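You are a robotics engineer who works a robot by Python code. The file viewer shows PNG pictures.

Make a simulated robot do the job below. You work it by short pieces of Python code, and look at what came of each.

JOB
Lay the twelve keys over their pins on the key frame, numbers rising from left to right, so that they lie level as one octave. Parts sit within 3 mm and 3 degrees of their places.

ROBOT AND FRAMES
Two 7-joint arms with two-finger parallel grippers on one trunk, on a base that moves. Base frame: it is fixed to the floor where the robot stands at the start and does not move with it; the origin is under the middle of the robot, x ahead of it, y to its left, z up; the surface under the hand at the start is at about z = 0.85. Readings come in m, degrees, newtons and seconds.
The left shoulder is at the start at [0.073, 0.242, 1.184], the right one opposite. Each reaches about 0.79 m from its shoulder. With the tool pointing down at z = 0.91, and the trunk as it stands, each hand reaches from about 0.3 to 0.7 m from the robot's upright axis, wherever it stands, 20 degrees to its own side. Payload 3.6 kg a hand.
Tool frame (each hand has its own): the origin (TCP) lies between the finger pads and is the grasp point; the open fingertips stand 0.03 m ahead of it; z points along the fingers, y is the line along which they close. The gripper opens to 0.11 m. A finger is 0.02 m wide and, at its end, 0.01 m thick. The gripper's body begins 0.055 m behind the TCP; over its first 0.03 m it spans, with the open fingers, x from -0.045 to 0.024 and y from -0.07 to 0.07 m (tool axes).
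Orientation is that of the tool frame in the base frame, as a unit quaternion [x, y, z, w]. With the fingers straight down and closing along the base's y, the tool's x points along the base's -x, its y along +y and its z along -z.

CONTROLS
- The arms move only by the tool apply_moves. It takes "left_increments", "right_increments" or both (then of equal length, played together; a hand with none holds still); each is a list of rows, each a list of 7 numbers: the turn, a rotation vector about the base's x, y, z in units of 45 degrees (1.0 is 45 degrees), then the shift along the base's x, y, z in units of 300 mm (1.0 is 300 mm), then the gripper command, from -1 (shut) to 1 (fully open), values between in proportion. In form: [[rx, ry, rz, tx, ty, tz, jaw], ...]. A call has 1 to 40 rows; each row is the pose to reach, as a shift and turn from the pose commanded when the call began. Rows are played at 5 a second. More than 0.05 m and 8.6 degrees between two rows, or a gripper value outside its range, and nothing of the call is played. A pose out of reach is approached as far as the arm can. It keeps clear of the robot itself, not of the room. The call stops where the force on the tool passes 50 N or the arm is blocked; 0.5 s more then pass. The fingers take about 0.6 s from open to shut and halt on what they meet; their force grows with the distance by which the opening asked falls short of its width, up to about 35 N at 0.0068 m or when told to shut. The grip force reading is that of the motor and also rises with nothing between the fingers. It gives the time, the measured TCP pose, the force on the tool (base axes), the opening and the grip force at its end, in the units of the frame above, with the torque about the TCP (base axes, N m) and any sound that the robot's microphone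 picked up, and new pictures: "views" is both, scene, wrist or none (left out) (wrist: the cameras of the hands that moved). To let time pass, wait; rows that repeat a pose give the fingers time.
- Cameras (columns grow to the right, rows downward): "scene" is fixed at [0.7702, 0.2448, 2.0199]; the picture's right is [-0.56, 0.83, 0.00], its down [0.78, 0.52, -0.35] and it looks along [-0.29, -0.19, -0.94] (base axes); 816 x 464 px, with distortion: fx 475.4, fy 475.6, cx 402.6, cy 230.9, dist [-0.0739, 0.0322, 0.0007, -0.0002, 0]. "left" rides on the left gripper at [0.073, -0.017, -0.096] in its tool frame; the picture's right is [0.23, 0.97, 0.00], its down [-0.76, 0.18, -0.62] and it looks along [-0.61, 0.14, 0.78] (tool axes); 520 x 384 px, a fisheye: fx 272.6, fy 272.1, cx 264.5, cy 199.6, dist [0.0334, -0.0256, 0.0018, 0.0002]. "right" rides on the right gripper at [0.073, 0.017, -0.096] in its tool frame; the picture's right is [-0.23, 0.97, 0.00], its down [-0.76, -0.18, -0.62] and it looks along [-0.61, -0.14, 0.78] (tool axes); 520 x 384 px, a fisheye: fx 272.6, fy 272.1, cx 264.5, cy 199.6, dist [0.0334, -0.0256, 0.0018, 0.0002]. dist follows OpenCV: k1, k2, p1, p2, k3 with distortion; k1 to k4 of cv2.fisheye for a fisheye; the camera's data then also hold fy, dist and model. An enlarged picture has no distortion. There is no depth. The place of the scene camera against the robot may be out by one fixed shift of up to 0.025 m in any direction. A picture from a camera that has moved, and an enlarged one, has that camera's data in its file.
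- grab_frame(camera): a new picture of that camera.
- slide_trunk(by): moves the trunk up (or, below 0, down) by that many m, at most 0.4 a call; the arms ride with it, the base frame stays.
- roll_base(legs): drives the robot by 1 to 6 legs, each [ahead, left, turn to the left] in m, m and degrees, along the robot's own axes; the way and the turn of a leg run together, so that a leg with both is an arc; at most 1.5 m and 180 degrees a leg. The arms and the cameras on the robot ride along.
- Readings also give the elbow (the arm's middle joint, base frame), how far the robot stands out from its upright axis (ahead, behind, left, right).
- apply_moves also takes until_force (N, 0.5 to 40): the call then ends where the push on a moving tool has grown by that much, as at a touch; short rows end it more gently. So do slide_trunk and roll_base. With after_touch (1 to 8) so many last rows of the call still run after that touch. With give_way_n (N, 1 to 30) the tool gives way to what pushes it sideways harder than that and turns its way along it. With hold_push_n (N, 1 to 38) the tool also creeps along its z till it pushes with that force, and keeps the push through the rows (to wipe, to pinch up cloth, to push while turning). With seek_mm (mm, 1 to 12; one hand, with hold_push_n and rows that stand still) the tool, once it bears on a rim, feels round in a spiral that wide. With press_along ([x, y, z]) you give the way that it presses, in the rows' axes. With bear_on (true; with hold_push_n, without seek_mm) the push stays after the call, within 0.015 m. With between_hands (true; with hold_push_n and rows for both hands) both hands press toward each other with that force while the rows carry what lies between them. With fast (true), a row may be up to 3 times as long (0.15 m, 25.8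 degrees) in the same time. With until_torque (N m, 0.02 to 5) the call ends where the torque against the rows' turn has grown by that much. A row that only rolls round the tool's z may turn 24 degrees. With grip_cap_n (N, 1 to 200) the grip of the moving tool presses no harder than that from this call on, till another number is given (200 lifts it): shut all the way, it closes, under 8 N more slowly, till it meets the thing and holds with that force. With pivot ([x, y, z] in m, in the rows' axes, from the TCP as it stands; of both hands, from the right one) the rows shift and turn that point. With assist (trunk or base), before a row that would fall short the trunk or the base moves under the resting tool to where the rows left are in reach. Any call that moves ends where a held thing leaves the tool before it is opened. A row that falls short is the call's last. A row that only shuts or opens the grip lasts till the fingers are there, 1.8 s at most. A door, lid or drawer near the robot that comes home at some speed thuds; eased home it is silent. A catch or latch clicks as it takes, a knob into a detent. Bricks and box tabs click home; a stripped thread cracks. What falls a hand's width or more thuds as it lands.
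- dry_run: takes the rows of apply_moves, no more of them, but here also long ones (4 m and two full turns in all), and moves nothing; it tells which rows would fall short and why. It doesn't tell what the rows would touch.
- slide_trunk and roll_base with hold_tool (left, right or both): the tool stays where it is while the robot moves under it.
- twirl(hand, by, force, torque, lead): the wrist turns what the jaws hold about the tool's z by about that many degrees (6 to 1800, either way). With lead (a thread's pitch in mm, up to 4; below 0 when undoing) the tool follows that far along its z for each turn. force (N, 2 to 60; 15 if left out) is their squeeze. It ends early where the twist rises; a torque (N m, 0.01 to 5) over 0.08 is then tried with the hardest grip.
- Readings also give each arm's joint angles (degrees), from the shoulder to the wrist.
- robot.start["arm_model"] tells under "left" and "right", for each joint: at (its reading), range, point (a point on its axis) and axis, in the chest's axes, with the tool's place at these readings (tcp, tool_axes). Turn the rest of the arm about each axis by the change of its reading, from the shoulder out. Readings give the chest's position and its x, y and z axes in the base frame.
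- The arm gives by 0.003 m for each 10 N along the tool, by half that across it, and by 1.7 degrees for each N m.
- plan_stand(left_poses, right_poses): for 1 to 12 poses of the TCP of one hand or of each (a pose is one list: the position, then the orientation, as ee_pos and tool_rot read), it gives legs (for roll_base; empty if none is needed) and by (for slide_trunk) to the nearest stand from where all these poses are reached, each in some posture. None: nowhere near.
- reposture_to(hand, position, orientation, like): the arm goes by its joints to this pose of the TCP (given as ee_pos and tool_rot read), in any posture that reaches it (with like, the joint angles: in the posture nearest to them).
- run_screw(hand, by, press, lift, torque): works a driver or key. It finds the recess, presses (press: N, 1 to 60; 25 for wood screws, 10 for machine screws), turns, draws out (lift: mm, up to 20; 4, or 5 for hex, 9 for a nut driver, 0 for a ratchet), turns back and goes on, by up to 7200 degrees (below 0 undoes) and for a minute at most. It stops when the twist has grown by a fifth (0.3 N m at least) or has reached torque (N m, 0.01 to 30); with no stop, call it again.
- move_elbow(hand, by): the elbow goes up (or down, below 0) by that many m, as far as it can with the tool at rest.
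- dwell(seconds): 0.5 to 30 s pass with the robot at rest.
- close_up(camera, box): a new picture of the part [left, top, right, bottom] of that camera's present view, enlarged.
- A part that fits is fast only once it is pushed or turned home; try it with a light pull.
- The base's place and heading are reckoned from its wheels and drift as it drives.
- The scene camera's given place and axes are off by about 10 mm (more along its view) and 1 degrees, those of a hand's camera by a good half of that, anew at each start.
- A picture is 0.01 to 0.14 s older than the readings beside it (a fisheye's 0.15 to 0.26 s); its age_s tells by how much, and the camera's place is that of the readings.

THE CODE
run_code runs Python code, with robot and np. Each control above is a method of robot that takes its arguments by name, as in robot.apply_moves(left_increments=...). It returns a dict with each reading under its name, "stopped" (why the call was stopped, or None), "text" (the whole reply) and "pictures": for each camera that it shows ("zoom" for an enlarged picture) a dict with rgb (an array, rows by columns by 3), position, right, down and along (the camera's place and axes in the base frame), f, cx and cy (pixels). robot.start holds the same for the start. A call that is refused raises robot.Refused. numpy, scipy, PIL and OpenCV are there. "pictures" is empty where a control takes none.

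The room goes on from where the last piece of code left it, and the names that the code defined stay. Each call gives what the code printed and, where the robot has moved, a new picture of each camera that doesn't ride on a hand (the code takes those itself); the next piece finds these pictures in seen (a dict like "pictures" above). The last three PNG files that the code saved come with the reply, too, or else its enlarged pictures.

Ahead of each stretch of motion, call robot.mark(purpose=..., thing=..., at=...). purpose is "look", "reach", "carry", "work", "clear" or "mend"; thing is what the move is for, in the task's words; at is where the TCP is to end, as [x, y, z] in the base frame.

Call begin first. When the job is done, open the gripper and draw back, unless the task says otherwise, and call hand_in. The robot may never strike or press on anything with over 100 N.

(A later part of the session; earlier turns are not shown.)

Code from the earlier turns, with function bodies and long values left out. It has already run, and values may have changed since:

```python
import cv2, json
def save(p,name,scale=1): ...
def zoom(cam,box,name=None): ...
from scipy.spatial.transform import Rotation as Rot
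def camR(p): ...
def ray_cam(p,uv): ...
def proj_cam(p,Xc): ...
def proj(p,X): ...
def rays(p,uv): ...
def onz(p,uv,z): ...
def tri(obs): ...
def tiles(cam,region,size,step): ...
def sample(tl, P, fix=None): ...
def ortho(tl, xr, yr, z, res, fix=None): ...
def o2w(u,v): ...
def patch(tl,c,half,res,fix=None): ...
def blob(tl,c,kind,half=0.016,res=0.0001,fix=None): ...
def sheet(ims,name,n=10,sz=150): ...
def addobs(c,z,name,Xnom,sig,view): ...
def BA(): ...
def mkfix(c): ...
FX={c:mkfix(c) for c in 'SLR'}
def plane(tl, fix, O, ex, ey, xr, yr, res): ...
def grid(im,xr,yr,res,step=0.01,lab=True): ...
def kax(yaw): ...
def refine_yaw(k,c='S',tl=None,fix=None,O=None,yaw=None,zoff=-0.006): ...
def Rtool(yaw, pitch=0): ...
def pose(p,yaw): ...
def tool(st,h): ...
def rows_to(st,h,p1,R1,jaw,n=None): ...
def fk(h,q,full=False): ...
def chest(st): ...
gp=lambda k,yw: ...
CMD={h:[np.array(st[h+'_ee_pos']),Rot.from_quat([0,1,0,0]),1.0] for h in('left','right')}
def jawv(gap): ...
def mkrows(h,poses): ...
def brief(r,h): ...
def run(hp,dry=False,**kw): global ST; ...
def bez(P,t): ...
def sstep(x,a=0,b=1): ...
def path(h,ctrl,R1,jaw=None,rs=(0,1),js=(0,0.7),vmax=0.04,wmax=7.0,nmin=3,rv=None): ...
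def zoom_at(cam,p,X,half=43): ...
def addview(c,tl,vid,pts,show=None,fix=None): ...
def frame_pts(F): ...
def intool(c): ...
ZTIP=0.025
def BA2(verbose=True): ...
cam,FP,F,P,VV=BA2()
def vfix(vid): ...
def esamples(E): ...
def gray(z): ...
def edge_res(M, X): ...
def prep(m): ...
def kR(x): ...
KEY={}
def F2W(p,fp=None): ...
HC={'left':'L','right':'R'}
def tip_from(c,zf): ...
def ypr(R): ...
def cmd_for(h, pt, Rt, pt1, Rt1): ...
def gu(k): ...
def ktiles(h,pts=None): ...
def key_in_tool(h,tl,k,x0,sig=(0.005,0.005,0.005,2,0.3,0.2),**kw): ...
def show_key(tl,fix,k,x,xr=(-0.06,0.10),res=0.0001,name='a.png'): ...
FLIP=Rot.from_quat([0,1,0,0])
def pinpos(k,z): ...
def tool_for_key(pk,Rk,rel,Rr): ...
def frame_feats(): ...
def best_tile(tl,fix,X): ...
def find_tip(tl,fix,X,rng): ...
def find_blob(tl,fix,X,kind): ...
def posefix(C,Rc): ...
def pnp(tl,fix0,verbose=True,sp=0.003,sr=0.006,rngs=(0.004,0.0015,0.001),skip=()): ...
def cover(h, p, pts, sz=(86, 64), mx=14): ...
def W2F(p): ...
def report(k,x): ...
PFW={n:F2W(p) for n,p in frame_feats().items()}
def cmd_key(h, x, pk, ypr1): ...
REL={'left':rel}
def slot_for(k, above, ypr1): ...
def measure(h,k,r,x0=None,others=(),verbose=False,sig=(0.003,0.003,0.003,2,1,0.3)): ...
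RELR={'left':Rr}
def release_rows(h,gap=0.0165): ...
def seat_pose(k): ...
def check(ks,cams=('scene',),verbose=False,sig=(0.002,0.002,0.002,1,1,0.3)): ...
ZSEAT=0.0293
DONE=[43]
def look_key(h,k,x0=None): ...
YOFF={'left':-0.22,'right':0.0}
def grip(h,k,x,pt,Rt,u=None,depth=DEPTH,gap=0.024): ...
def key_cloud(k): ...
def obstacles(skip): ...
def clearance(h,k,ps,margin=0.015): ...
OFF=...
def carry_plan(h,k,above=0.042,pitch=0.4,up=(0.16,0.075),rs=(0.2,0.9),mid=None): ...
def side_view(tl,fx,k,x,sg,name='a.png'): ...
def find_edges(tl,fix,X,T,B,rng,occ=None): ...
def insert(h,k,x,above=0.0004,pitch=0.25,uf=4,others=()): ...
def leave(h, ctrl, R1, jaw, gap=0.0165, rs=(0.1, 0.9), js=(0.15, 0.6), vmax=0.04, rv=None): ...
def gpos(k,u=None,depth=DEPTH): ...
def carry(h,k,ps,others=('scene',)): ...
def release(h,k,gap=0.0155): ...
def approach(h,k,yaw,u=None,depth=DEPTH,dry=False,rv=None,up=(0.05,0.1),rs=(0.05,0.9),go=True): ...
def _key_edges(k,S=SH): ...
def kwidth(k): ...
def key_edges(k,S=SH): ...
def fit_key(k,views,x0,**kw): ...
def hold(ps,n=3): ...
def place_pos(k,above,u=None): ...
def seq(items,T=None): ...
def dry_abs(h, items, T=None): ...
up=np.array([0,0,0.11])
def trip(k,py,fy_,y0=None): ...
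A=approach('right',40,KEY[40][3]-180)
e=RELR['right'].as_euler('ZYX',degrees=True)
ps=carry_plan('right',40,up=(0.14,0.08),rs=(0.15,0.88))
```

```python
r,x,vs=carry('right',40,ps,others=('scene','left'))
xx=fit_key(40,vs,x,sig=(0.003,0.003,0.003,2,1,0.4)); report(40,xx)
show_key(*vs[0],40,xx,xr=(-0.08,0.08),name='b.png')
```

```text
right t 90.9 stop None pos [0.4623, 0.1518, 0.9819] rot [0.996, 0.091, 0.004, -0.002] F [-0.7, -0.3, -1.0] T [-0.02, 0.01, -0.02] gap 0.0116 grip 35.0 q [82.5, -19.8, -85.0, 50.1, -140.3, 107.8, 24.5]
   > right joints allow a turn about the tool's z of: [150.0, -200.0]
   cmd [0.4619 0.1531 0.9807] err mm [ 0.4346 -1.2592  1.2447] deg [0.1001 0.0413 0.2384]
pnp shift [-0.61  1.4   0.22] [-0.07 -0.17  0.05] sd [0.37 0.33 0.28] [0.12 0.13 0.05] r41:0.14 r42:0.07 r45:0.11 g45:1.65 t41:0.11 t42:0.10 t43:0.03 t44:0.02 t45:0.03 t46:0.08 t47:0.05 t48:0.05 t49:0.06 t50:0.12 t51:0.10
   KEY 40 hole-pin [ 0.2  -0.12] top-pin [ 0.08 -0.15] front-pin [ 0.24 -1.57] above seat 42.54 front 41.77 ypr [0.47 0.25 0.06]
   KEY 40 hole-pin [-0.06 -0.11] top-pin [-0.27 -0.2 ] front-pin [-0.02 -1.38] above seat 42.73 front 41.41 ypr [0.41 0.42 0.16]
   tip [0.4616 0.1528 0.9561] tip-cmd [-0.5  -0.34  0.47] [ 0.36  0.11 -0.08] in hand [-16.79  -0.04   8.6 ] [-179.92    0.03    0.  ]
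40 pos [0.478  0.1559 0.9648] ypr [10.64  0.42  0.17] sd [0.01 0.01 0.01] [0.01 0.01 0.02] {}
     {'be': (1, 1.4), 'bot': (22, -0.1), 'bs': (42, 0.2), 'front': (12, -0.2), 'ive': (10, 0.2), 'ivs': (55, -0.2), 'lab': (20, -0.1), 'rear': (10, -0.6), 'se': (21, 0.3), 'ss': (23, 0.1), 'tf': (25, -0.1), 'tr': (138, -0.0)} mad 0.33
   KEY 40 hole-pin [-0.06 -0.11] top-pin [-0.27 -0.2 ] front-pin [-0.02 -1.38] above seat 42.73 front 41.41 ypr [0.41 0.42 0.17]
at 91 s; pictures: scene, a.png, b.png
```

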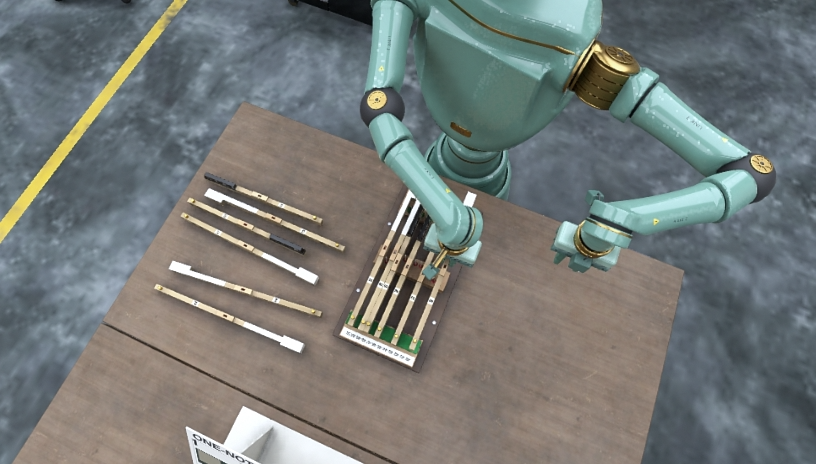

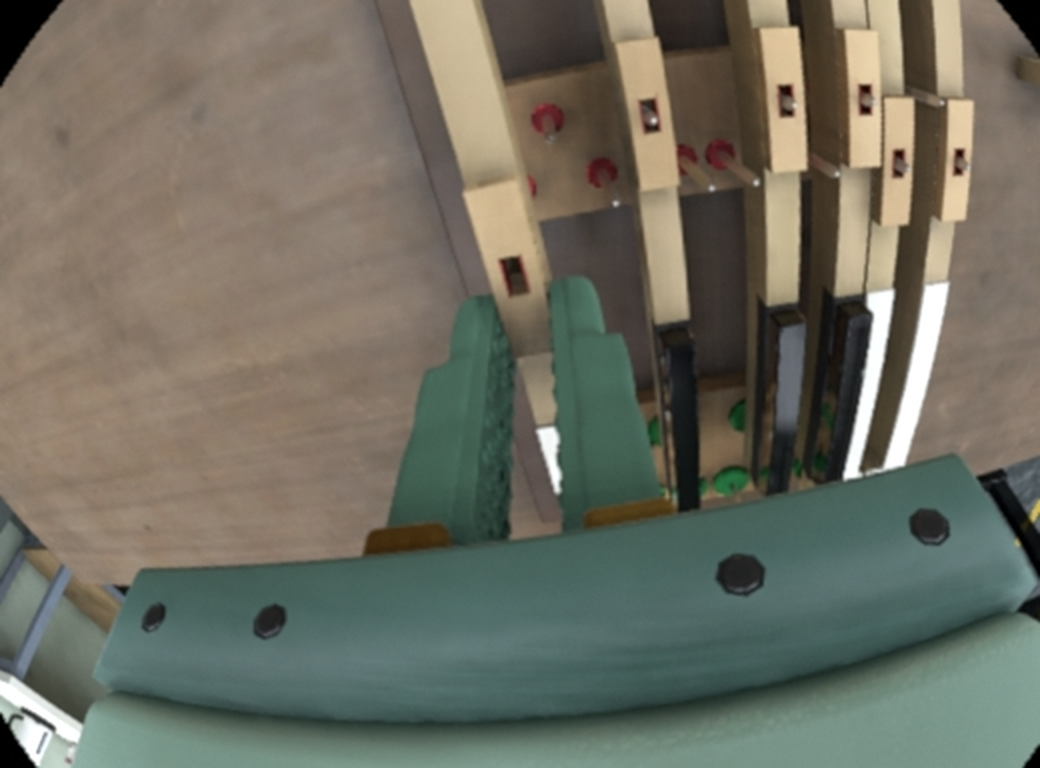

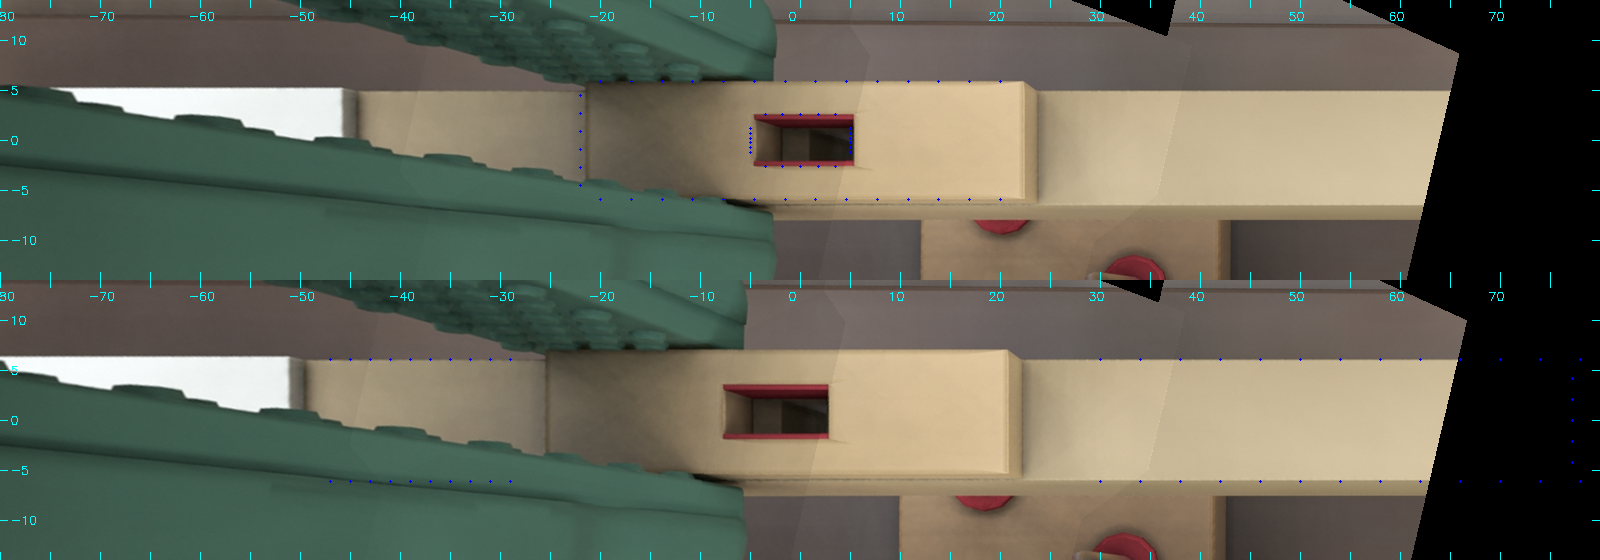

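```python
r,x,vs=insert('right',40,xx,others=('scene','left'))
```

```text
step [  0.13   0.39 -42.28] [-0.41  0.17  0.17]
right t 94.1 stop None pos [0.4622, 0.1536, 0.9399] rot [0.996, 0.087, 0.004, 0.001] F [0.4, 0.0, 2.5] T [0.05, -0.03, 0.03] gap 0.0116 grip 34.7 q [79.1, -21.5, -88.6, 45.3, -138.4, 101.7, 25.9]
   > right joints allow a turn about the tool's z of: [150.0, -200.0]
   cmd [0.462  0.1535 0.9384] err mm [0.2092 0.1492 1.5284] deg [-0.0469 -0.1277  0.1892]
pnp shift [-2.63  0.43  0.27] [ 0.01 -0.21  0.05] sd [0.35 0.27 0.23] [0.12 0.16 0.07] r41:0.14 r42:0.05 r45:0.11 t40:0.08 t41:0.05 t42:0.09 t43:0.04 t44:0.05 t45:0.03 t46:0.04 t47:0.02 t48:0.04 t49:0.04
   KEY 40 hole-pin [ 0.19 -0.24] top-pin [-0.03 -0.1 ] front-pin [0.18 0.02] above seat 0.10 front -1.23 ypr [-0.08  0.44 -0.3 ]
   KEY 40 hole-pin [ 0.31 -0.26] top-pin [ 0.05 -0.15] front-pin [0.3  0.08] above seat 0.40 front -1.23 ypr [-0.11  0.53 -0.23]
   tip [0.4615 0.1529 0.9137] tip-cmd [-0.67 -0.53  0.3 ] [ 0.25 -0.23  0.1 ] in hand [-17.21  -0.05   8.67] [-179.92   -0.03   -0.04]
at 94 s; pictures: scene, a.png
```

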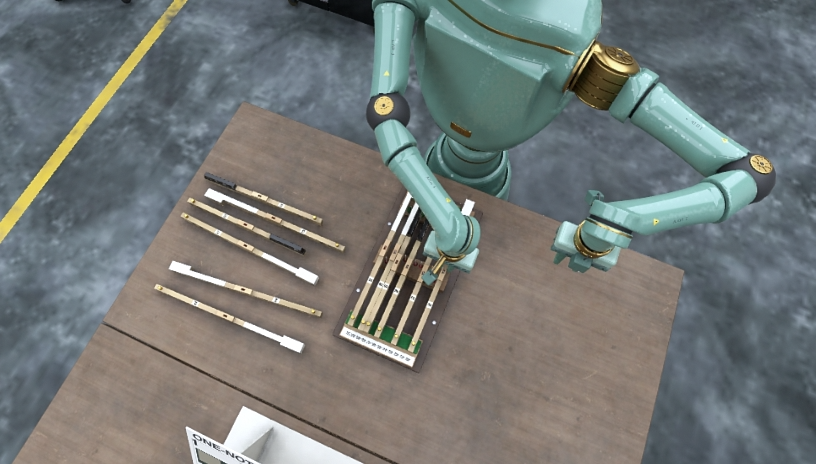

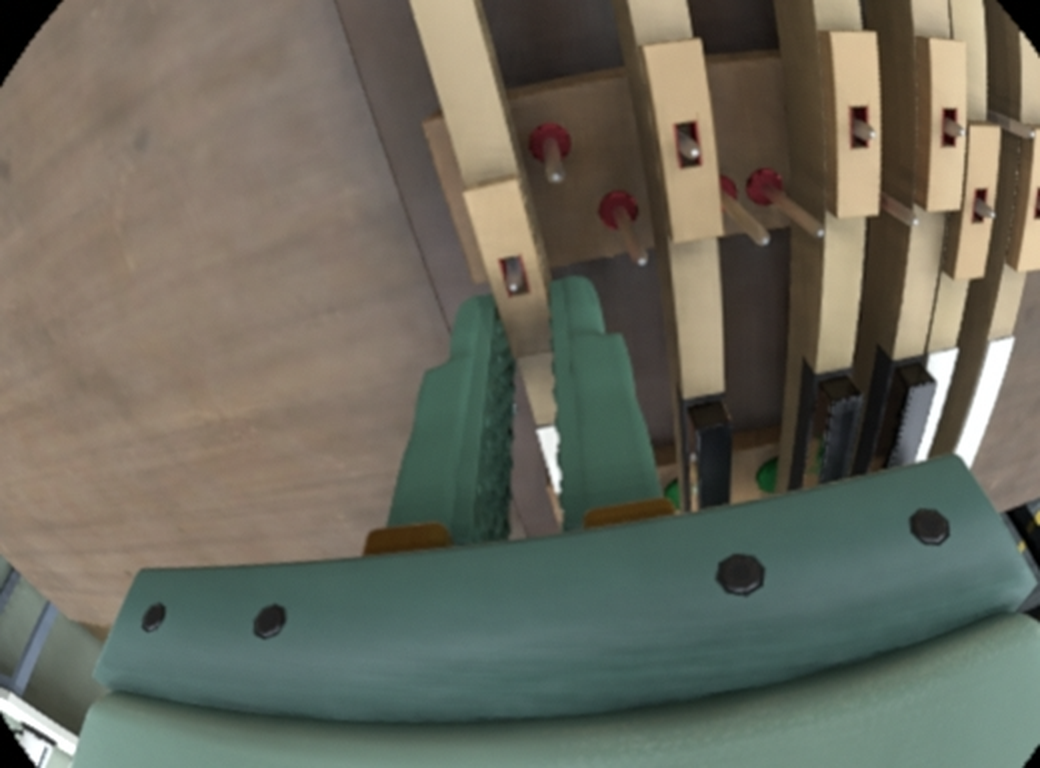

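```python
DONE.append(40)
r=release('right',40)
A=approach('right',45,KEY[45][3]-180,depth=0.008)
vs=check([40],cams=('scene','left'))
```

```text
right t 95.8 stop None pos [0.4613, 0.153, 0.965] rot [0.996, 0.087, 0.004, 0.001] F [0.2, -0.9, 0.4] T [0.02, -0.04, 0.0] gap 0.0155 grip 0.0 q [82.4, -20.6, -88.0, 48.4, -137.2, 104.7, 26.2]
   > right joints allow a turn about the tool's z of: [150.0, -200.0]
   cmd [0.462  0.1535 0.9664] err mm [-0.6908 -0.4508 -1.3716] deg [-0.0469 -0.1277  0.1892]
21 every row is in reach lowest tips on the way [0.953, 0.963, 0.97, 0.975, 0.977, 0.979, 0.979, 0.979, 0.979, 0.978, 0.976, 0.974, 0.97, 0.964, 0.954, 0.939, 0.919, 0.904, 0.904, 0.904, 0.904]
right t 100.2 stop None pos [0.5866, -0.3012, 0.9294] rot [0.646, 0.763, -0.001, 0.0] F [-0.4, -0.3, 0.6] T [0.01, 0.02, -0.03] gap 0.0275 grip 0.0 q [87.7, 34.5, -100.8, 60.2, -113.8, 87.4, -99.1]
   > right joints allow a turn about the tool's z of: [290.0, -70.0]
   cmd [ 0.5884 -0.2993  0.9293] err mm [-1.8116 -1.9363  0.146 ] deg [-0.0876  0.074  -0.1148]
45 pos [ 0.5859 -0.2823  0.8818] ypr [99.81 -0.26 -0.17] sd [0.01 0.04 0.11] [0.01 0.06 0.02] {}
     {'be': (6, -0.8), 'bot': (56, 0.0), 'bs': (28, -0.2), 'ive': (7, -0.2), 'ivs': (44, -0.2), 'se': (12, 0.1), 'ss': (10, -0.1), 'tf': (20, 0.1), 'tr': (19, 0.2)} mad 0.19
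   tip [ 0.5864 -0.2997  0.9042] [-80.4856   0.2078  -0.0092]  key from tip (mm) [-17.31   2.4  -22.34] ypr [-179.71   -0.06   -0.18]
   key-scene [ 0.23  1.15 -0.46] tip-cmd [-1.99 -0.47 -0.06] [-0.09  0.21 -0.01]
   KEY 40 hole-pin [ 0.15 -0.34] top-pin [ 0.16 -0.23] front-pin [0.14 0.24] above seat 0.17 front 0.23 ypr [-0.19 -0.01 -0.21]
at 100 s; pictures: scene, a.png, b.png
```

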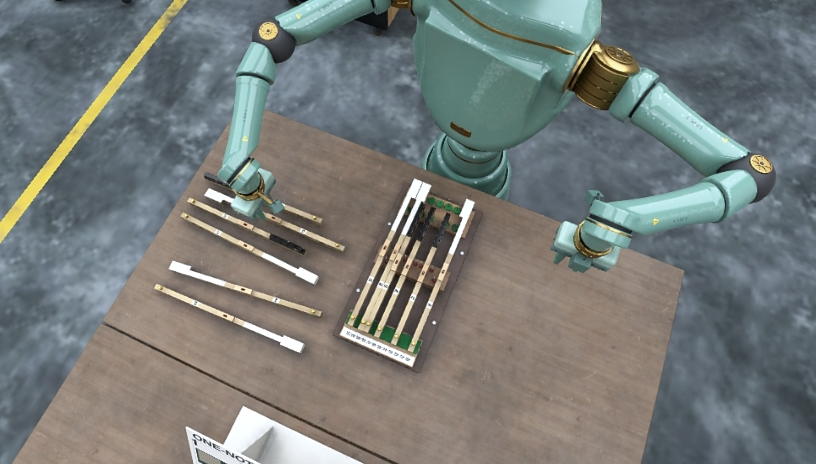

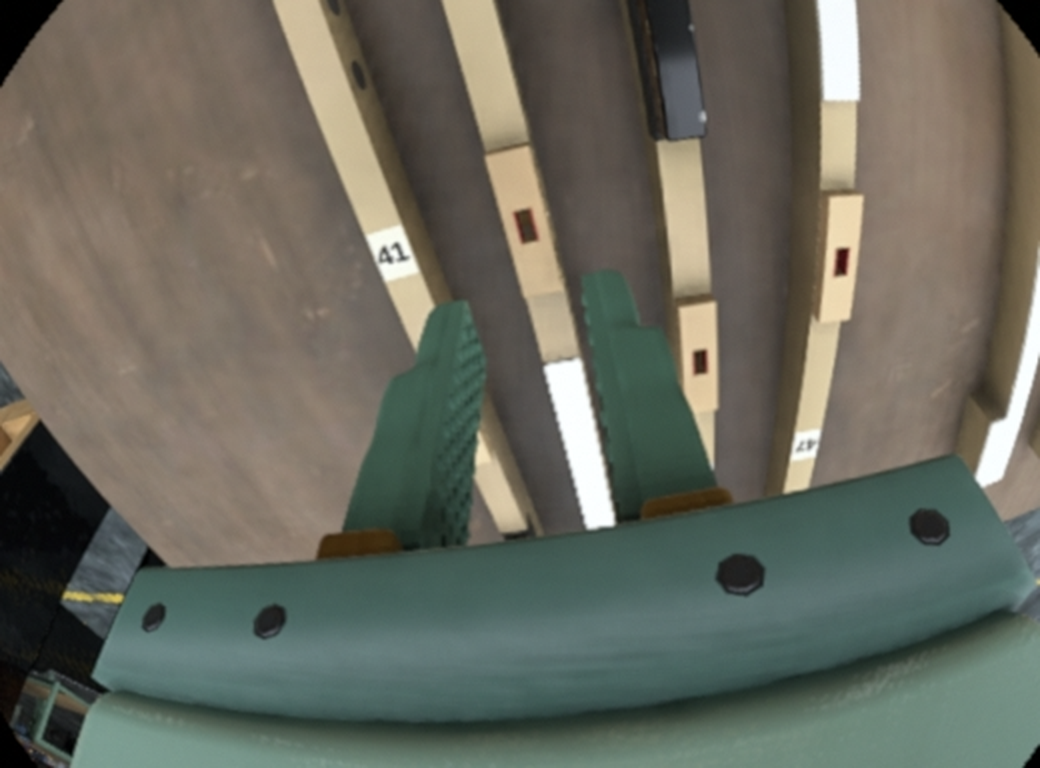

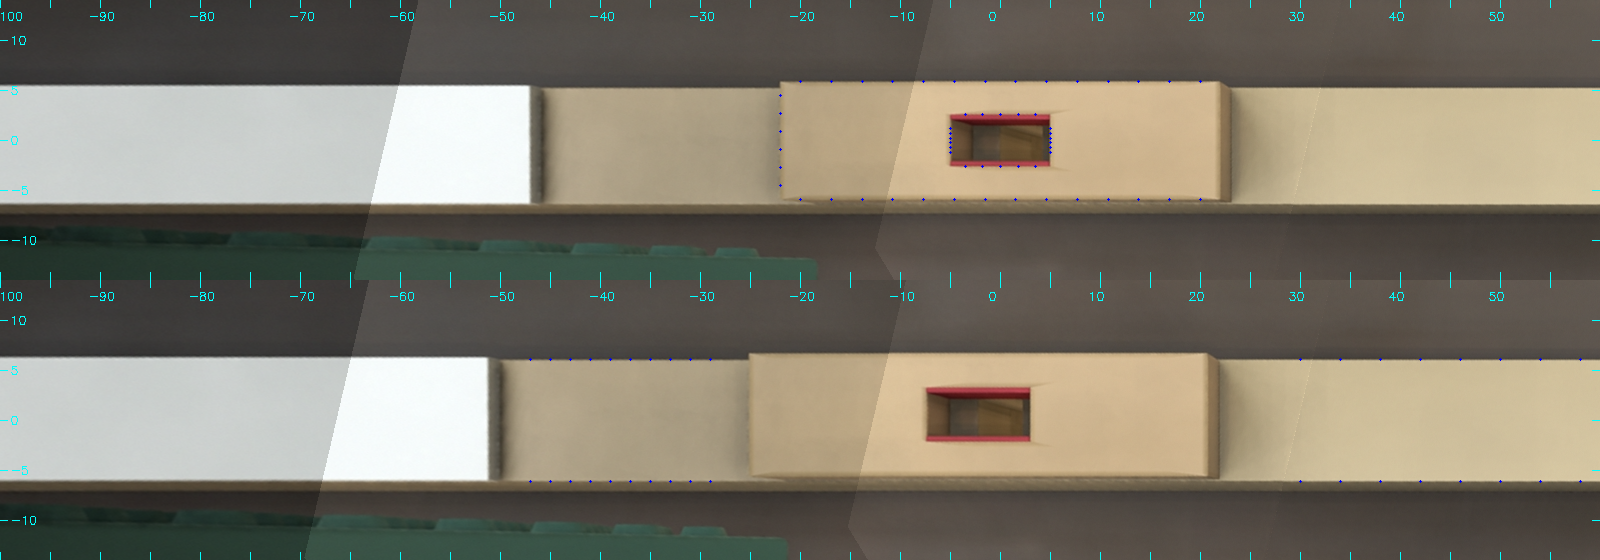

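```python
r,x2=grip('right',45,*A,depth=0.008)
e=RELR['right'].as_euler('ZYX',degrees=True); RELR['right']=Rot.from_euler('ZYX',[e[0],0.0,e[2]],degrees=True)
OFF['right']=(np.array([-0.0006,-0.0003,0.0004]),Rot.from_euler('z',0.25,degrees=True))
ps=carry_plan('right',45,up=(0.15,0.08),rs=(0.17,0.88))
```

```text
step [  2.27   1.59 -30.33] 0.14
right t 102.7 stop None pos [0.5909, -0.2989, 0.8997] rot [0.643, 0.766, -0.001, 0.0] F [-0.1, 0.7, 0.3] T [0.0, -0.02, -0.06] gap 0.0115 grip 35.3 q [84.1, 31.8, -100.3, 54.8, -113.0, 84.2, -100.5]
   > right joints allow a turn about the tool's z of: [290.0, -70.0]
   cmd [ 0.5907 -0.2977  0.8989] err mm [ 0.2214 -1.222   0.772 ] deg [-0.0876  0.0738  0.2258]
45 pos [ 0.5869 -0.2827  0.882 ] ypr [100.01  -0.2    0.09] sd [0.01 0.04 0.08] [0.01 0.05 0.02] {}
     {'bot': (25, -0.1), 'bs': (19, -0.2), 'ive': (3, -0.1), 'ivs': (7, 0.0), 'se': (12, 0.8), 'ss': (10, -0.2), 'tf': (10, 0.1), 'tr': (18, 0.2)} mad 0.15
   tip [ 0.5897 -0.2984  0.8736] [-80.0332   0.1749  -0.1596]  key from tip (mm) [-15.94  -0.08   8.44] ypr [-179.95   -0.02   -0.07]
clear mm [14 38 69 57 71 51 57 61 65 67 58 59 59 59 58 57 51 45 33 18  5  5  5  5] axis dist 0.298
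24 every row is in reach
at 103 s; pictures: scene, a.png
```

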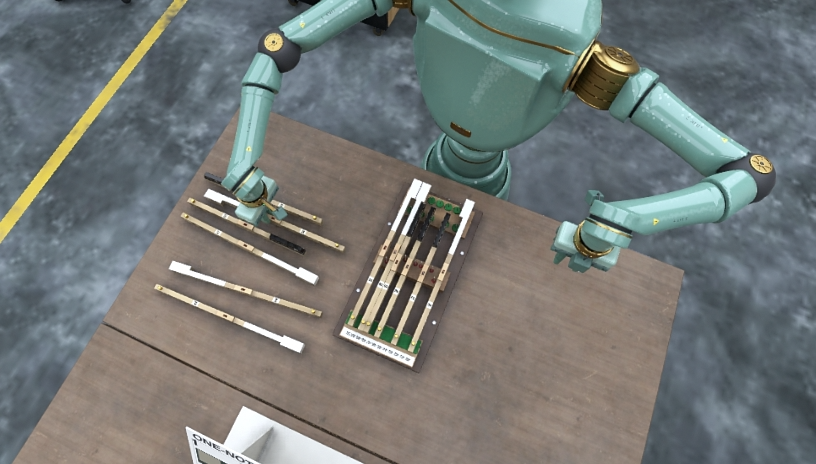

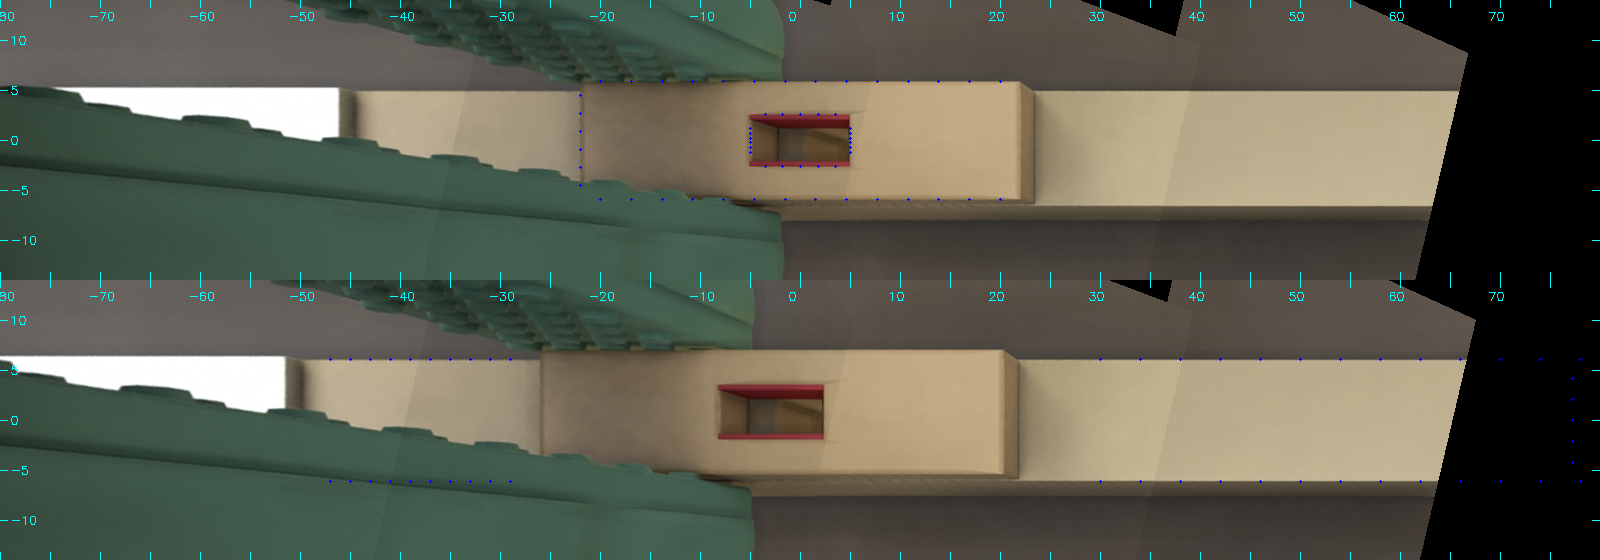

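```python
r,x,vs=carry('right',45,ps,others=('scene','left'))
xx=fit_key(45,vs[1:],x,sig=(0.003,0.003,0.003,2,1,0.2)); report(45,xx)
show_key(*vs[0],45,x,xr=(-0.08,0.08),name='b.png')
```

```text
right t 107.7 stop None pos [0.475, 0.084, 0.9804] rot [0.996, 0.089, 0.005, -0.001] F [-0.2, -0.3, -1.1] T [0.0, 0.06, 0.02] gap 0.0115 grip 35.2 q [84.3, -5.6, -88.3, 66.3, -135.5, 106.3, 28.1]
   > right joints allow a turn about the tool's z of: [150.0, -210.0]
   cmd [0.4754 0.0842 0.9802] err mm [-0.3669 -0.2467  0.246 ] deg [ 0.0277 -0.1789  0.2751]
pnp shift [-2.04  2.1   0.45] [-0.19 -0.05  0.04] sd [0.23 0.33 0.16] [0.11 0.09 0.04] r41:0.17 t40:0.06 t41:0.03 t42:0.06 t43:0.10 t44:0.22 t46:0.12 t47:0.08 t48:0.07 t49:0.05 t50:0.03 f50:0.08 t51:0.03
   KEY 45 hole-pin [ 0.87 -0.29] top-pin [ 0.69 -0.23] front-pin [ 0.87 -0.33] above seat 41.12 front 39.99 ypr [ 0.01  0.37 -0.13]
   KEY 45 hole-pin [ 0.72 -0.28] top-pin [ 0.46 -0.22] front-pin [ 0.73 -0.21] above seat 41.05 front 39.39 ypr [-0.02  0.54 -0.12]
   tip [0.4755 0.0839 0.9544] tip-cmd [ 0.01 -0.39 -0.76] [0.26 0.   0.07] in hand [-16.01  -0.04   8.65] [-179.98    0.14   -0.12]
45 pos [0.4907 0.0867 0.9632] ypr [10.2   0.55 -0.52] sd [0.03 0.03 0.03] [0.02 0.02 0.16] {}
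     {'be': (13, 0.2), 'bs': (29, -0.2), 'front': (6, 0.6), 'ive': (9, 1.1), 'ivs': (48, -0.2), 'lab': (20, 0.0), 'rear': (10, -0.1), 'se': (18, -0.1), 'ss': (14, 0.4), 'tf': (17, 0.5), 'tr': (133, 0.1)} mad 0.28
   KEY 45 hole-pin [ 0.16 -0.42] top-pin [-0.11 -0.17] front-pin [ 0.16 -0.32] above seat 41.14 front 39.49 ypr [-0.03  0.55 -0.52]
at 108 s; pictures: scene, a.png, b.png
```

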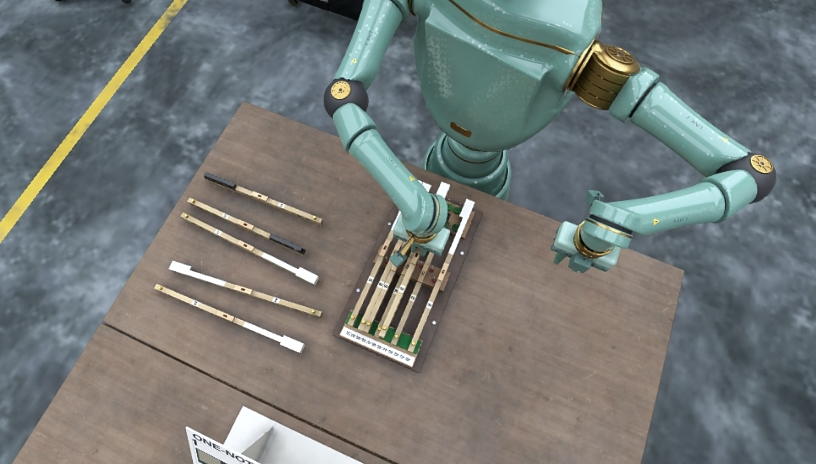

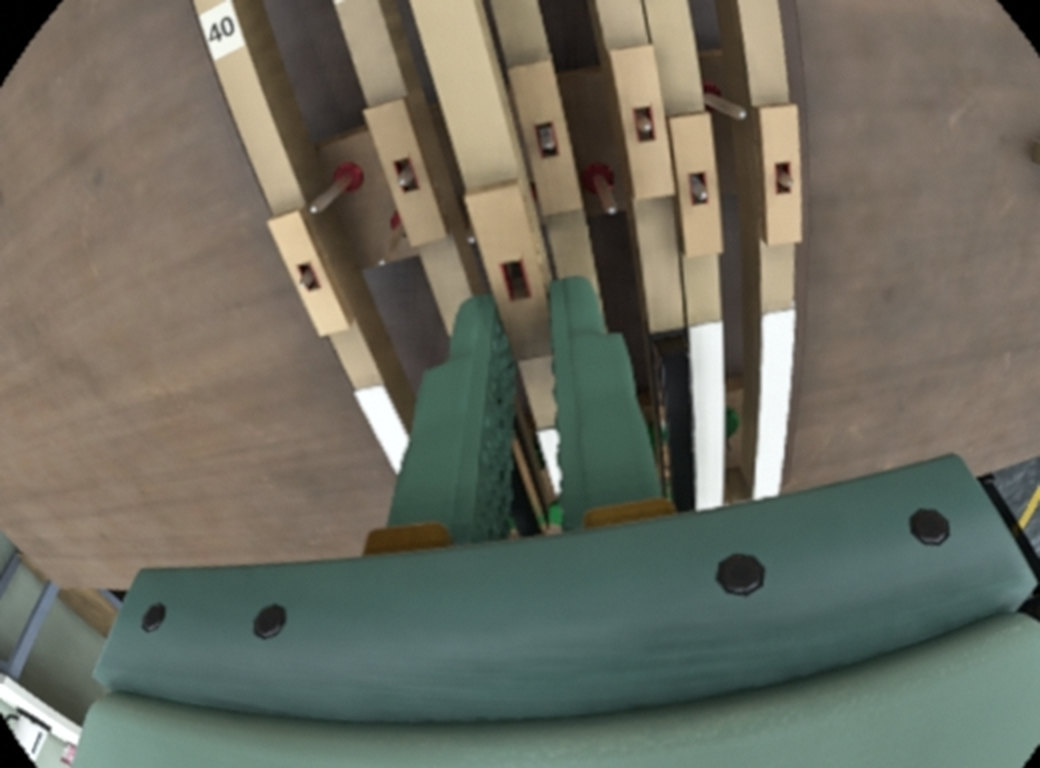

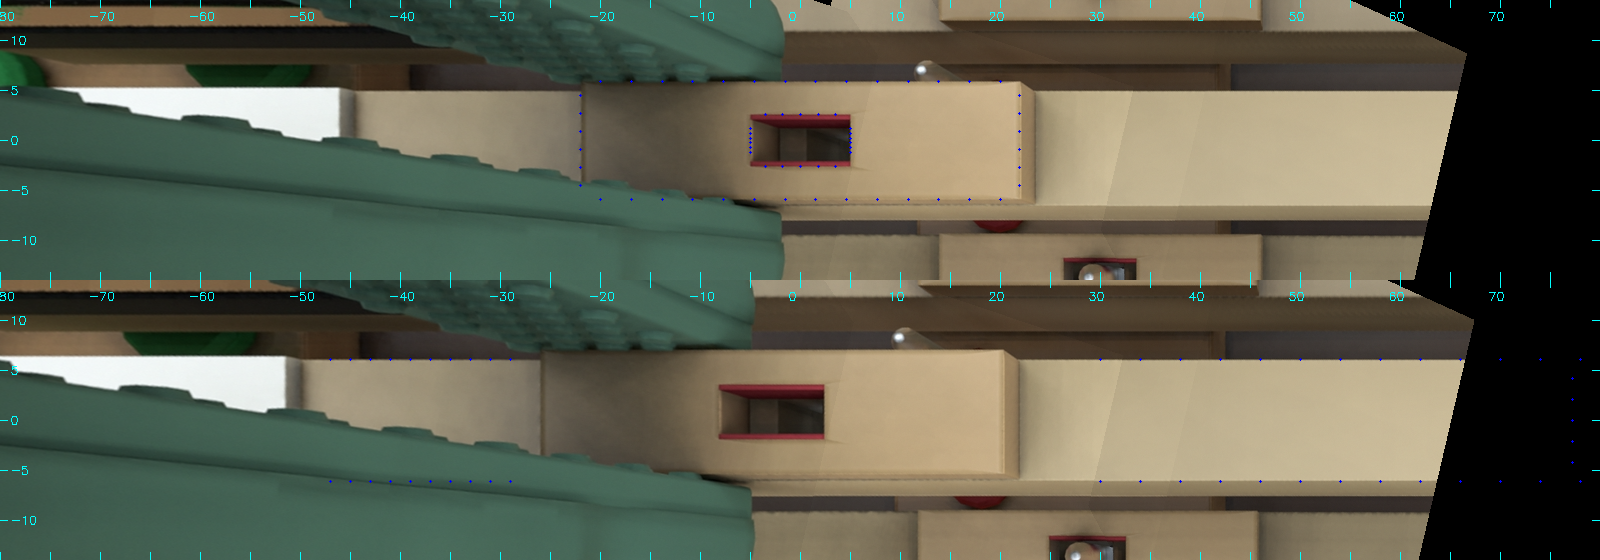

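```python
def measure(h,k,r,x0=None,others=(),verbose=False,sig=(0.003,0.003,0.003,2,1,0.3),rngs=(0.0018,0.0008,0.0004,0.0003)):
    c=HC[h]; pl=FX[c](r['pictures'][h] if h in r['pictures'] else robot.grab_frame(camera=h)['pictures'][h])
    tl=ktiles(h)+cover(h,pl,[PFW[n] for n in PFW if n[0] in 'trbf'],mx=9)
    fx,ob=pnp(tl,FX[c],sp=0.004,rngs=(0.005,0.002,0.001),verbose=True)
    pt,Rt=tip_from(c,fx(tl[0])); Rh=Rt*FLIP.inv(); e=(Rh*RELR[h]).as_euler('ZYX',degrees=True)*[1,-1,1]
    xp=np.r_[pt+Rh.apply(REL[h]),e]
    x=fit_key(k,[(tl,fx)],xp,sig=sig,verbose=verbose,rngs=rngs); report(k,x); vs=[(tl,fx)]
    kp=[x[:3]+kR(x).apply([u,0,-0.006]) for u in np.arange(-0.19,0.2,0.02)]
    for o in others:
        oc={'scene':'S','left':'L','right':'R'}[o]; po=FX[oc](robot.grab_frame(camera=o)['pictures'][o])
        t2=cover(o,po,kp+list(PFW.values()),sz=(136,76) if o=='scene' else (86,64),mx=8)
        f2,_=pnp(t2,FX[oc],verbose=verbose,**(dict(sp=0.0005,sr=0.0005) if o=='scene' else {})); vs.append((t2,f2))
    if others: x=fit_key(k,vs,np.r_[x[:4],xp[4],x[5]],sig=sig,verbose=verbose,rngs=rngs); report(k,x)
    rel=Rh.inv().apply(x[:3]-pt); Rr=Rh.inv()*kR(x)
    print('   tip',pt,'level %.1f'%((W2F(pt)[2]-ZSEAT+0.028)*1000),'tip-cmd',((pt-CMD[h][0]-CMD[h][1].apply([0,0,ZTIP]))*1000).round(2),(ypr(Rt)-ypr(CMD[h][1])).round(2),'in hand',(rel*1000).round(2),(Rr.as_euler('ZYX',degrees=True)*[1,-1,1]).round(2))
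    REL[h]=rel; RELR[h]=Rr
    return x,vs
def insert(h,k,x,above=0.0004,pitch=0.25,uf=4,others=()):
    a=[np.degrees(FP[3]),pitch,0]; cur=W2F(x[:3])[2]-ZSEAT
    p1,R1=cmd_key(h,x,slot_for(k,above,a),a); j=CMD[h][2]; ps=[]
    print('   step',((p1-CMD[h][0])*1000).round(2),(ypr(R1)-ypr(CMD[h][1])).round(2))
    hs=[a_ for a_ in(0.040,0.038,0.0355,0.032,0.027,0.022,0.017,0.0125,0.009,0.0055,0.0025) if above+0.0012<a_<cur-0.0005]
    for a_ in hs+[above]: ps.append((p1+[0,0,a_-above],R1,j))
    robot.mark(purpose='carry',thing='key %d'%k,at=list(map(float,p1)))
    r=run({h:hold(ps,2)},views='wrist',until_force=uf)
    if r['stopped']: r=robot.dwell(seconds=0.5); brief(r,h)
    x2,vs=measure(h,k,r,others=others,sig=(0.001,0.001,0.0005,0.3,0.15,0.1),rngs=(0.0005,0.0003)); save(r['pictures'][h] if h in r['pictures'] else robot.grab_frame(camera=h)['pictures'][h],'a.png',2)
    return r,x2,vs
xa=x.copy(); xa[:2]=(x[:2]+xx[:2])/2
r,x,vs=insert('right',45,xa,above=0.0037,pitch=0.45,others=('scene','left'))
```

```text
step [ -0.39   0.09 -37.33] [ 0.02  0.09 -0.12]
right t 110.5 stop None pos [0.4742, 0.085, 0.9428] rot [0.996, 0.089, 0.005, -0.001] F [1.4, 0.6, -1.1] T [0.01, -0.03, -0.04] gap 0.0115 grip 34.9 q [80.5, -6.3, -89.7, 63.9, -136.8, 102.3, 28.9]
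   > right joints allow a turn about the tool's z of: [150.0, -210.0]
   cmd [0.475  0.0843 0.9428] err mm [-0.7767  0.6644 -0.0252] deg [-0.07   -0.2868  0.2518]
pnp shift [-1.82  1.34  0.25] [ 0.04 -0.04 -0.07] sd [0.41 0.28 0.19] [0.11 0.21 0.06] r41:0.10 t40:0.02 t41:0.05 t42:0.08 t43:0.05 t44:0.12 t45:0.15 t46:0.07 t48:0.04 t49:0.03 t50:0.08 t51:0.05
   KEY 45 hole-pin [-0.29  0.4 ] top-pin [-0.94  0.15] front-pin [-0.25  0.98] above seat 4.07 front -0.11 ypr [-0.19  1.33  0.5 ]
   KEY 45 hole-pin [-0.4  0.3] top-pin [-0.69  0.04] front-pin [-0.4   0.49] above seat 4.73 front 2.82 ypr [-0.06  0.6   0.54]
   tip [0.4744 0.084  0.9182] level 24.1 tip-cmd [-0.73 -0.43  0.36] [ 0.19 -0.21  0.06] in hand [-16.01  -0.04   8.51] [-179.98    0.08    0.41]
at 111 s; pictures: scene, a.png
```

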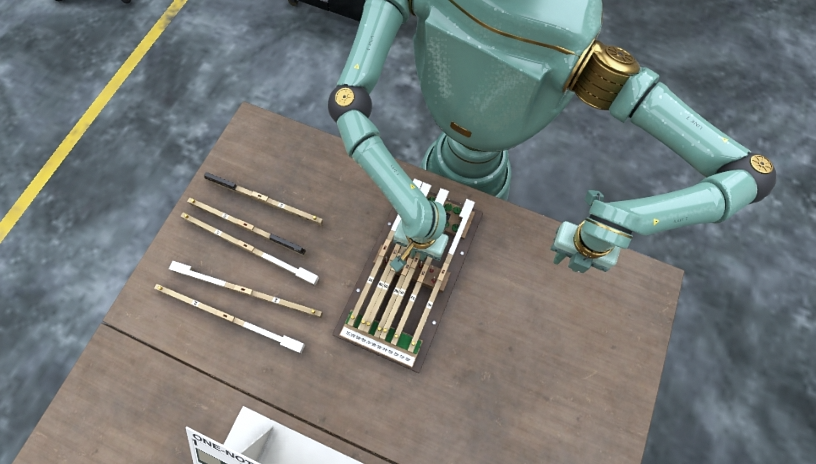

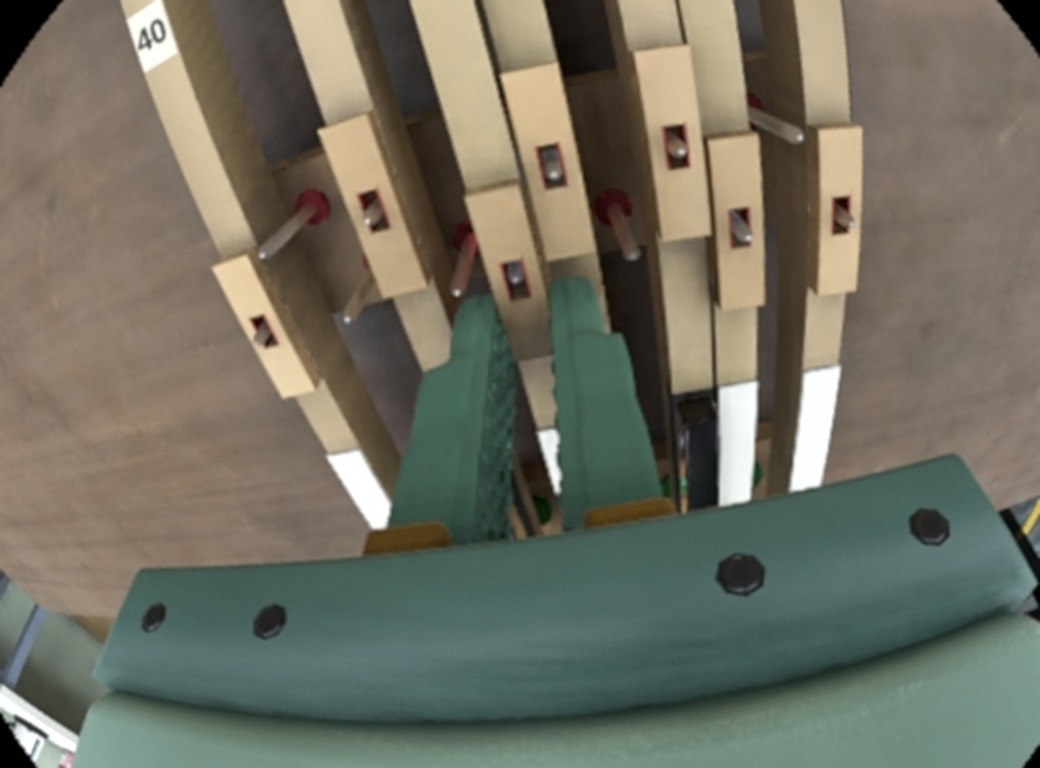

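```python
DONE.append(45)
r=release('right',45)
G=gpos(41,depth=0.008); hv=G+[0,0,0.085]; p0=CMD['right'][0]
ps=path('right',[p0+[0,0,0.06],hv+[0,0,0.04],hv],Rtool(KEY[41][3]-180-YOFF['right']),jawv(0.028),rs=(0.05,0.95))
print(run({'right':ps},dry=True))
robot.mark(purpose='reach',thing='key 41',at=list(map(float,G)))
r=run({'right':ps})
T=(0.075,-0.06,57)
print(dry_abs('left',[(CMD['left'][0],10)],T))
print(dry_abs('right',[(CMD['right'][0],-79)],(0.075,-0.06,28)),dry_abs('right',[(CMD['right'][0],-79)],T))
vs=check([45],cams=('scene','left'))
print(r['left_elbow'],r['right_elbow'],r['stands out'])
save(np.zeros((8,8,3),np.uint8),'z.png')
```

```text
right t 112.1 stop None pos [0.4737, 0.0835, 0.9709] rot [0.996, 0.089, 0.005, -0.001] F [0.2, 0.1, 0.9] T [0.03, -0.01, 0.01] gap 0.0155 grip 0.1 q [83.6, -5.7, -89.1, 66.2, -135.4, 104.9, 28.8]
   > right joints allow a turn about the tool's z of: [150.0, -210.0]
   cmd [0.475  0.0843 0.9708] err mm [-1.2767 -0.8356  0.0748] deg [-0.07   -0.2868  0.2518]
every row is in reach
right t 116.1 stop None pos [0.5544, -0.3383, 0.9847] rot [0.637, 0.771, 0.002, -0.001] F [1.4, 1.1, 0.4] T [-0.01, -0.01, -0.03] gap 0.0276 grip 0.2 q [95.1, 46.0, -102.8, 74.5, -113.9, 92.0, -100.2]
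   > right joints allow a turn about the tool's z of: [290.0, -70.0]
   cmd [ 0.5542 -0.3372  0.9842] err mm [ 0.2188 -1.0617  0.5185] deg [ 0.2496 -0.0577  0.0501]
every row is in reach
every row is in reach every row is in reach
   KEY 45 hole-pin [-0.19 -0.06] top-pin [-0.18  0.07] front-pin [-0.19  0.05] above seat 0.09 front 0.13 ypr [-0.03 -0.01 -0.27]
[0.1388, 0.5397, 1.2714] [0.2919, -0.4435, 1.2359] [0.614, 0.27, 0.611, 0.515]
at 116 s; pictures: scene, z.png
```

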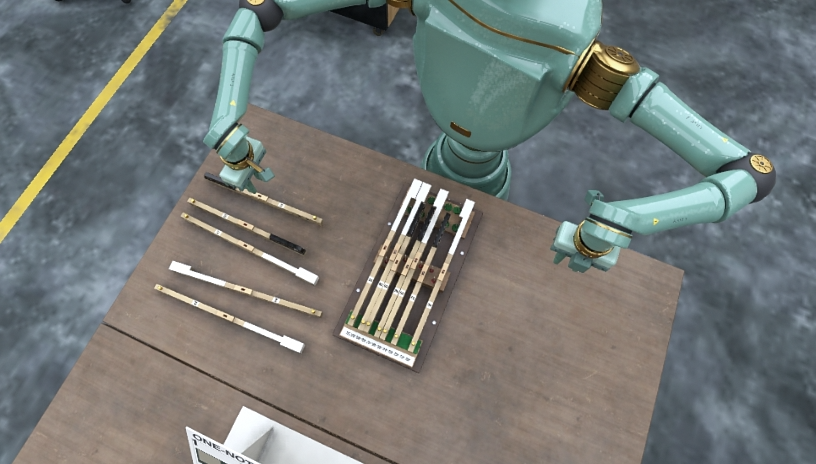

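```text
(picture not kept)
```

```python
robot.mark(purpose='reach',thing='key 41',at=list(map(float,G)))
r=robot.roll_base(legs=[[0.077,-0.06,0],[0,0,57]],hold_tool='both'); print(r['text']); ST=r
```

```text
time: 125.6
left_ee_pos: [0.374, 0.3648, 1.1025]
left_tool_rot: [-0.085, 0.996, 0.0, -0.001]
left_force: [0.9, 0.3, 0.2]
left_ft_torque: [-0.01, 0.02, 0.02]
left_finger_gap: 0.03
left_grasp_force: 0.2
left_joint angles: [106.9, 18.6, -98.4, 81.8, 134.6, -105.4, 57.8]
left_elbow: [0.0871, 0.4101, 1.3052]
right_ee_pos: [0.5523, -0.3445, 0.9849]
right_tool_rot: [0.642, 0.766, 0.003, -0.002]
right_force: [0.4, 0.5, -0.1]
right_ft_torque: [-0.02, 0.02, 0.01]
right_finger_gap: 0.0276
right_grasp_force: 0.1
right_joint angles: [91.8, 137.7, -104.4, 128.7, -124.6, 89.1, -87.3]
right_elbow: [0.3171, -0.4979, 1.2562]
trunk travel left (down, up): [-0.362, 0.401]
robot x, y, heading: [0.0767, -0.0629, 47.0]
stands out: [0.57, 0.295, 0.382, 0.6]
chest position: [0.1013, -0.0366, 1.2481]
chest axes: [[0.6759, 0.7305, -0.0979], [-0.734, 0.6792, 0.0003], [0.0667, 0.0717, 0.9952]]
cut short: leg 2
at 126 s; pictures: scene
```

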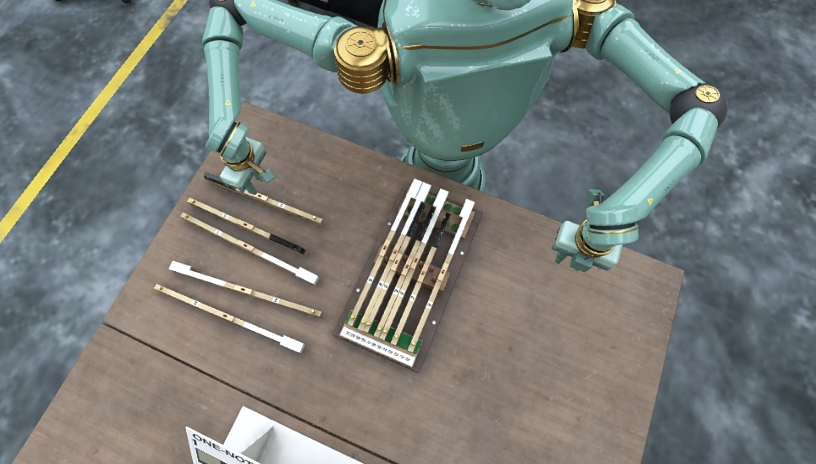

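```python
print(r['stopped'])
r=robot.dwell(seconds=0.5); ST=r
for h in CMD:
    brief(r,h); CMD[h]=[np.array(r[h+'_ee_pos']),Rtool(ypr(Rot.from_quat(r[h+'_tool_rot']))[0]),CMD[h][2]]; print(ypr(Rot.from_quat(r[h+'_tool_rot'])))
pl=FX['L'](robot.grab_frame(camera='left')['pictures']['left']); pr=FX['R'](robot.grab_frame(camera='right')['pictures']['right'])
def overlay(p,name):
    im=cv2.resize(p['rgb'],None,fx=2,fy=2,interpolation=cv2.INTER_CUBIC)
    for X in [PFW[n] for n in PFW if n[0] in 'b']+[KEY[k][:3] for k in range(40,52) if k not in DONE]+[seat_pose(k)[:3] for k in DONE]:
        u,v=proj(p,X)[0]*2+0.5; cv2.circle(im,(int(u),int(v)),5,(0,255,255),1)
    save(im,name)
overlay(pl,'a.png'); overlay(pr,'b.png')
```

```text
None
left t 126.1 stop None pos [0.3741, 0.3649, 1.1025] rot [-0.085, 0.996, 0.0, -0.001] F [0.0, -0.5, 0.4] T [-0.01, 0.03, 0.0] gap 0.03 grip 0.0 q [106.9, 18.6, -98.4, 81.8, 134.6, -105.4, 57.8]
[ 9.7558 -0.1142  0.0097]
right t 126.1 stop None pos [0.5523, -0.3444, 0.9849] rot [0.642, 0.766, 0.002, -0.002] F [0.6, 0.6, 0.2] T [0.03, -0.01, -0.01] gap 0.0276 grip 0.1 q [91.8, 137.7, -104.4, 128.7, -124.6, 89.1, -87.3]
[-79.934   -0.323    0.0284]
at 126 s; pictures: scene, a.png, b.png
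```

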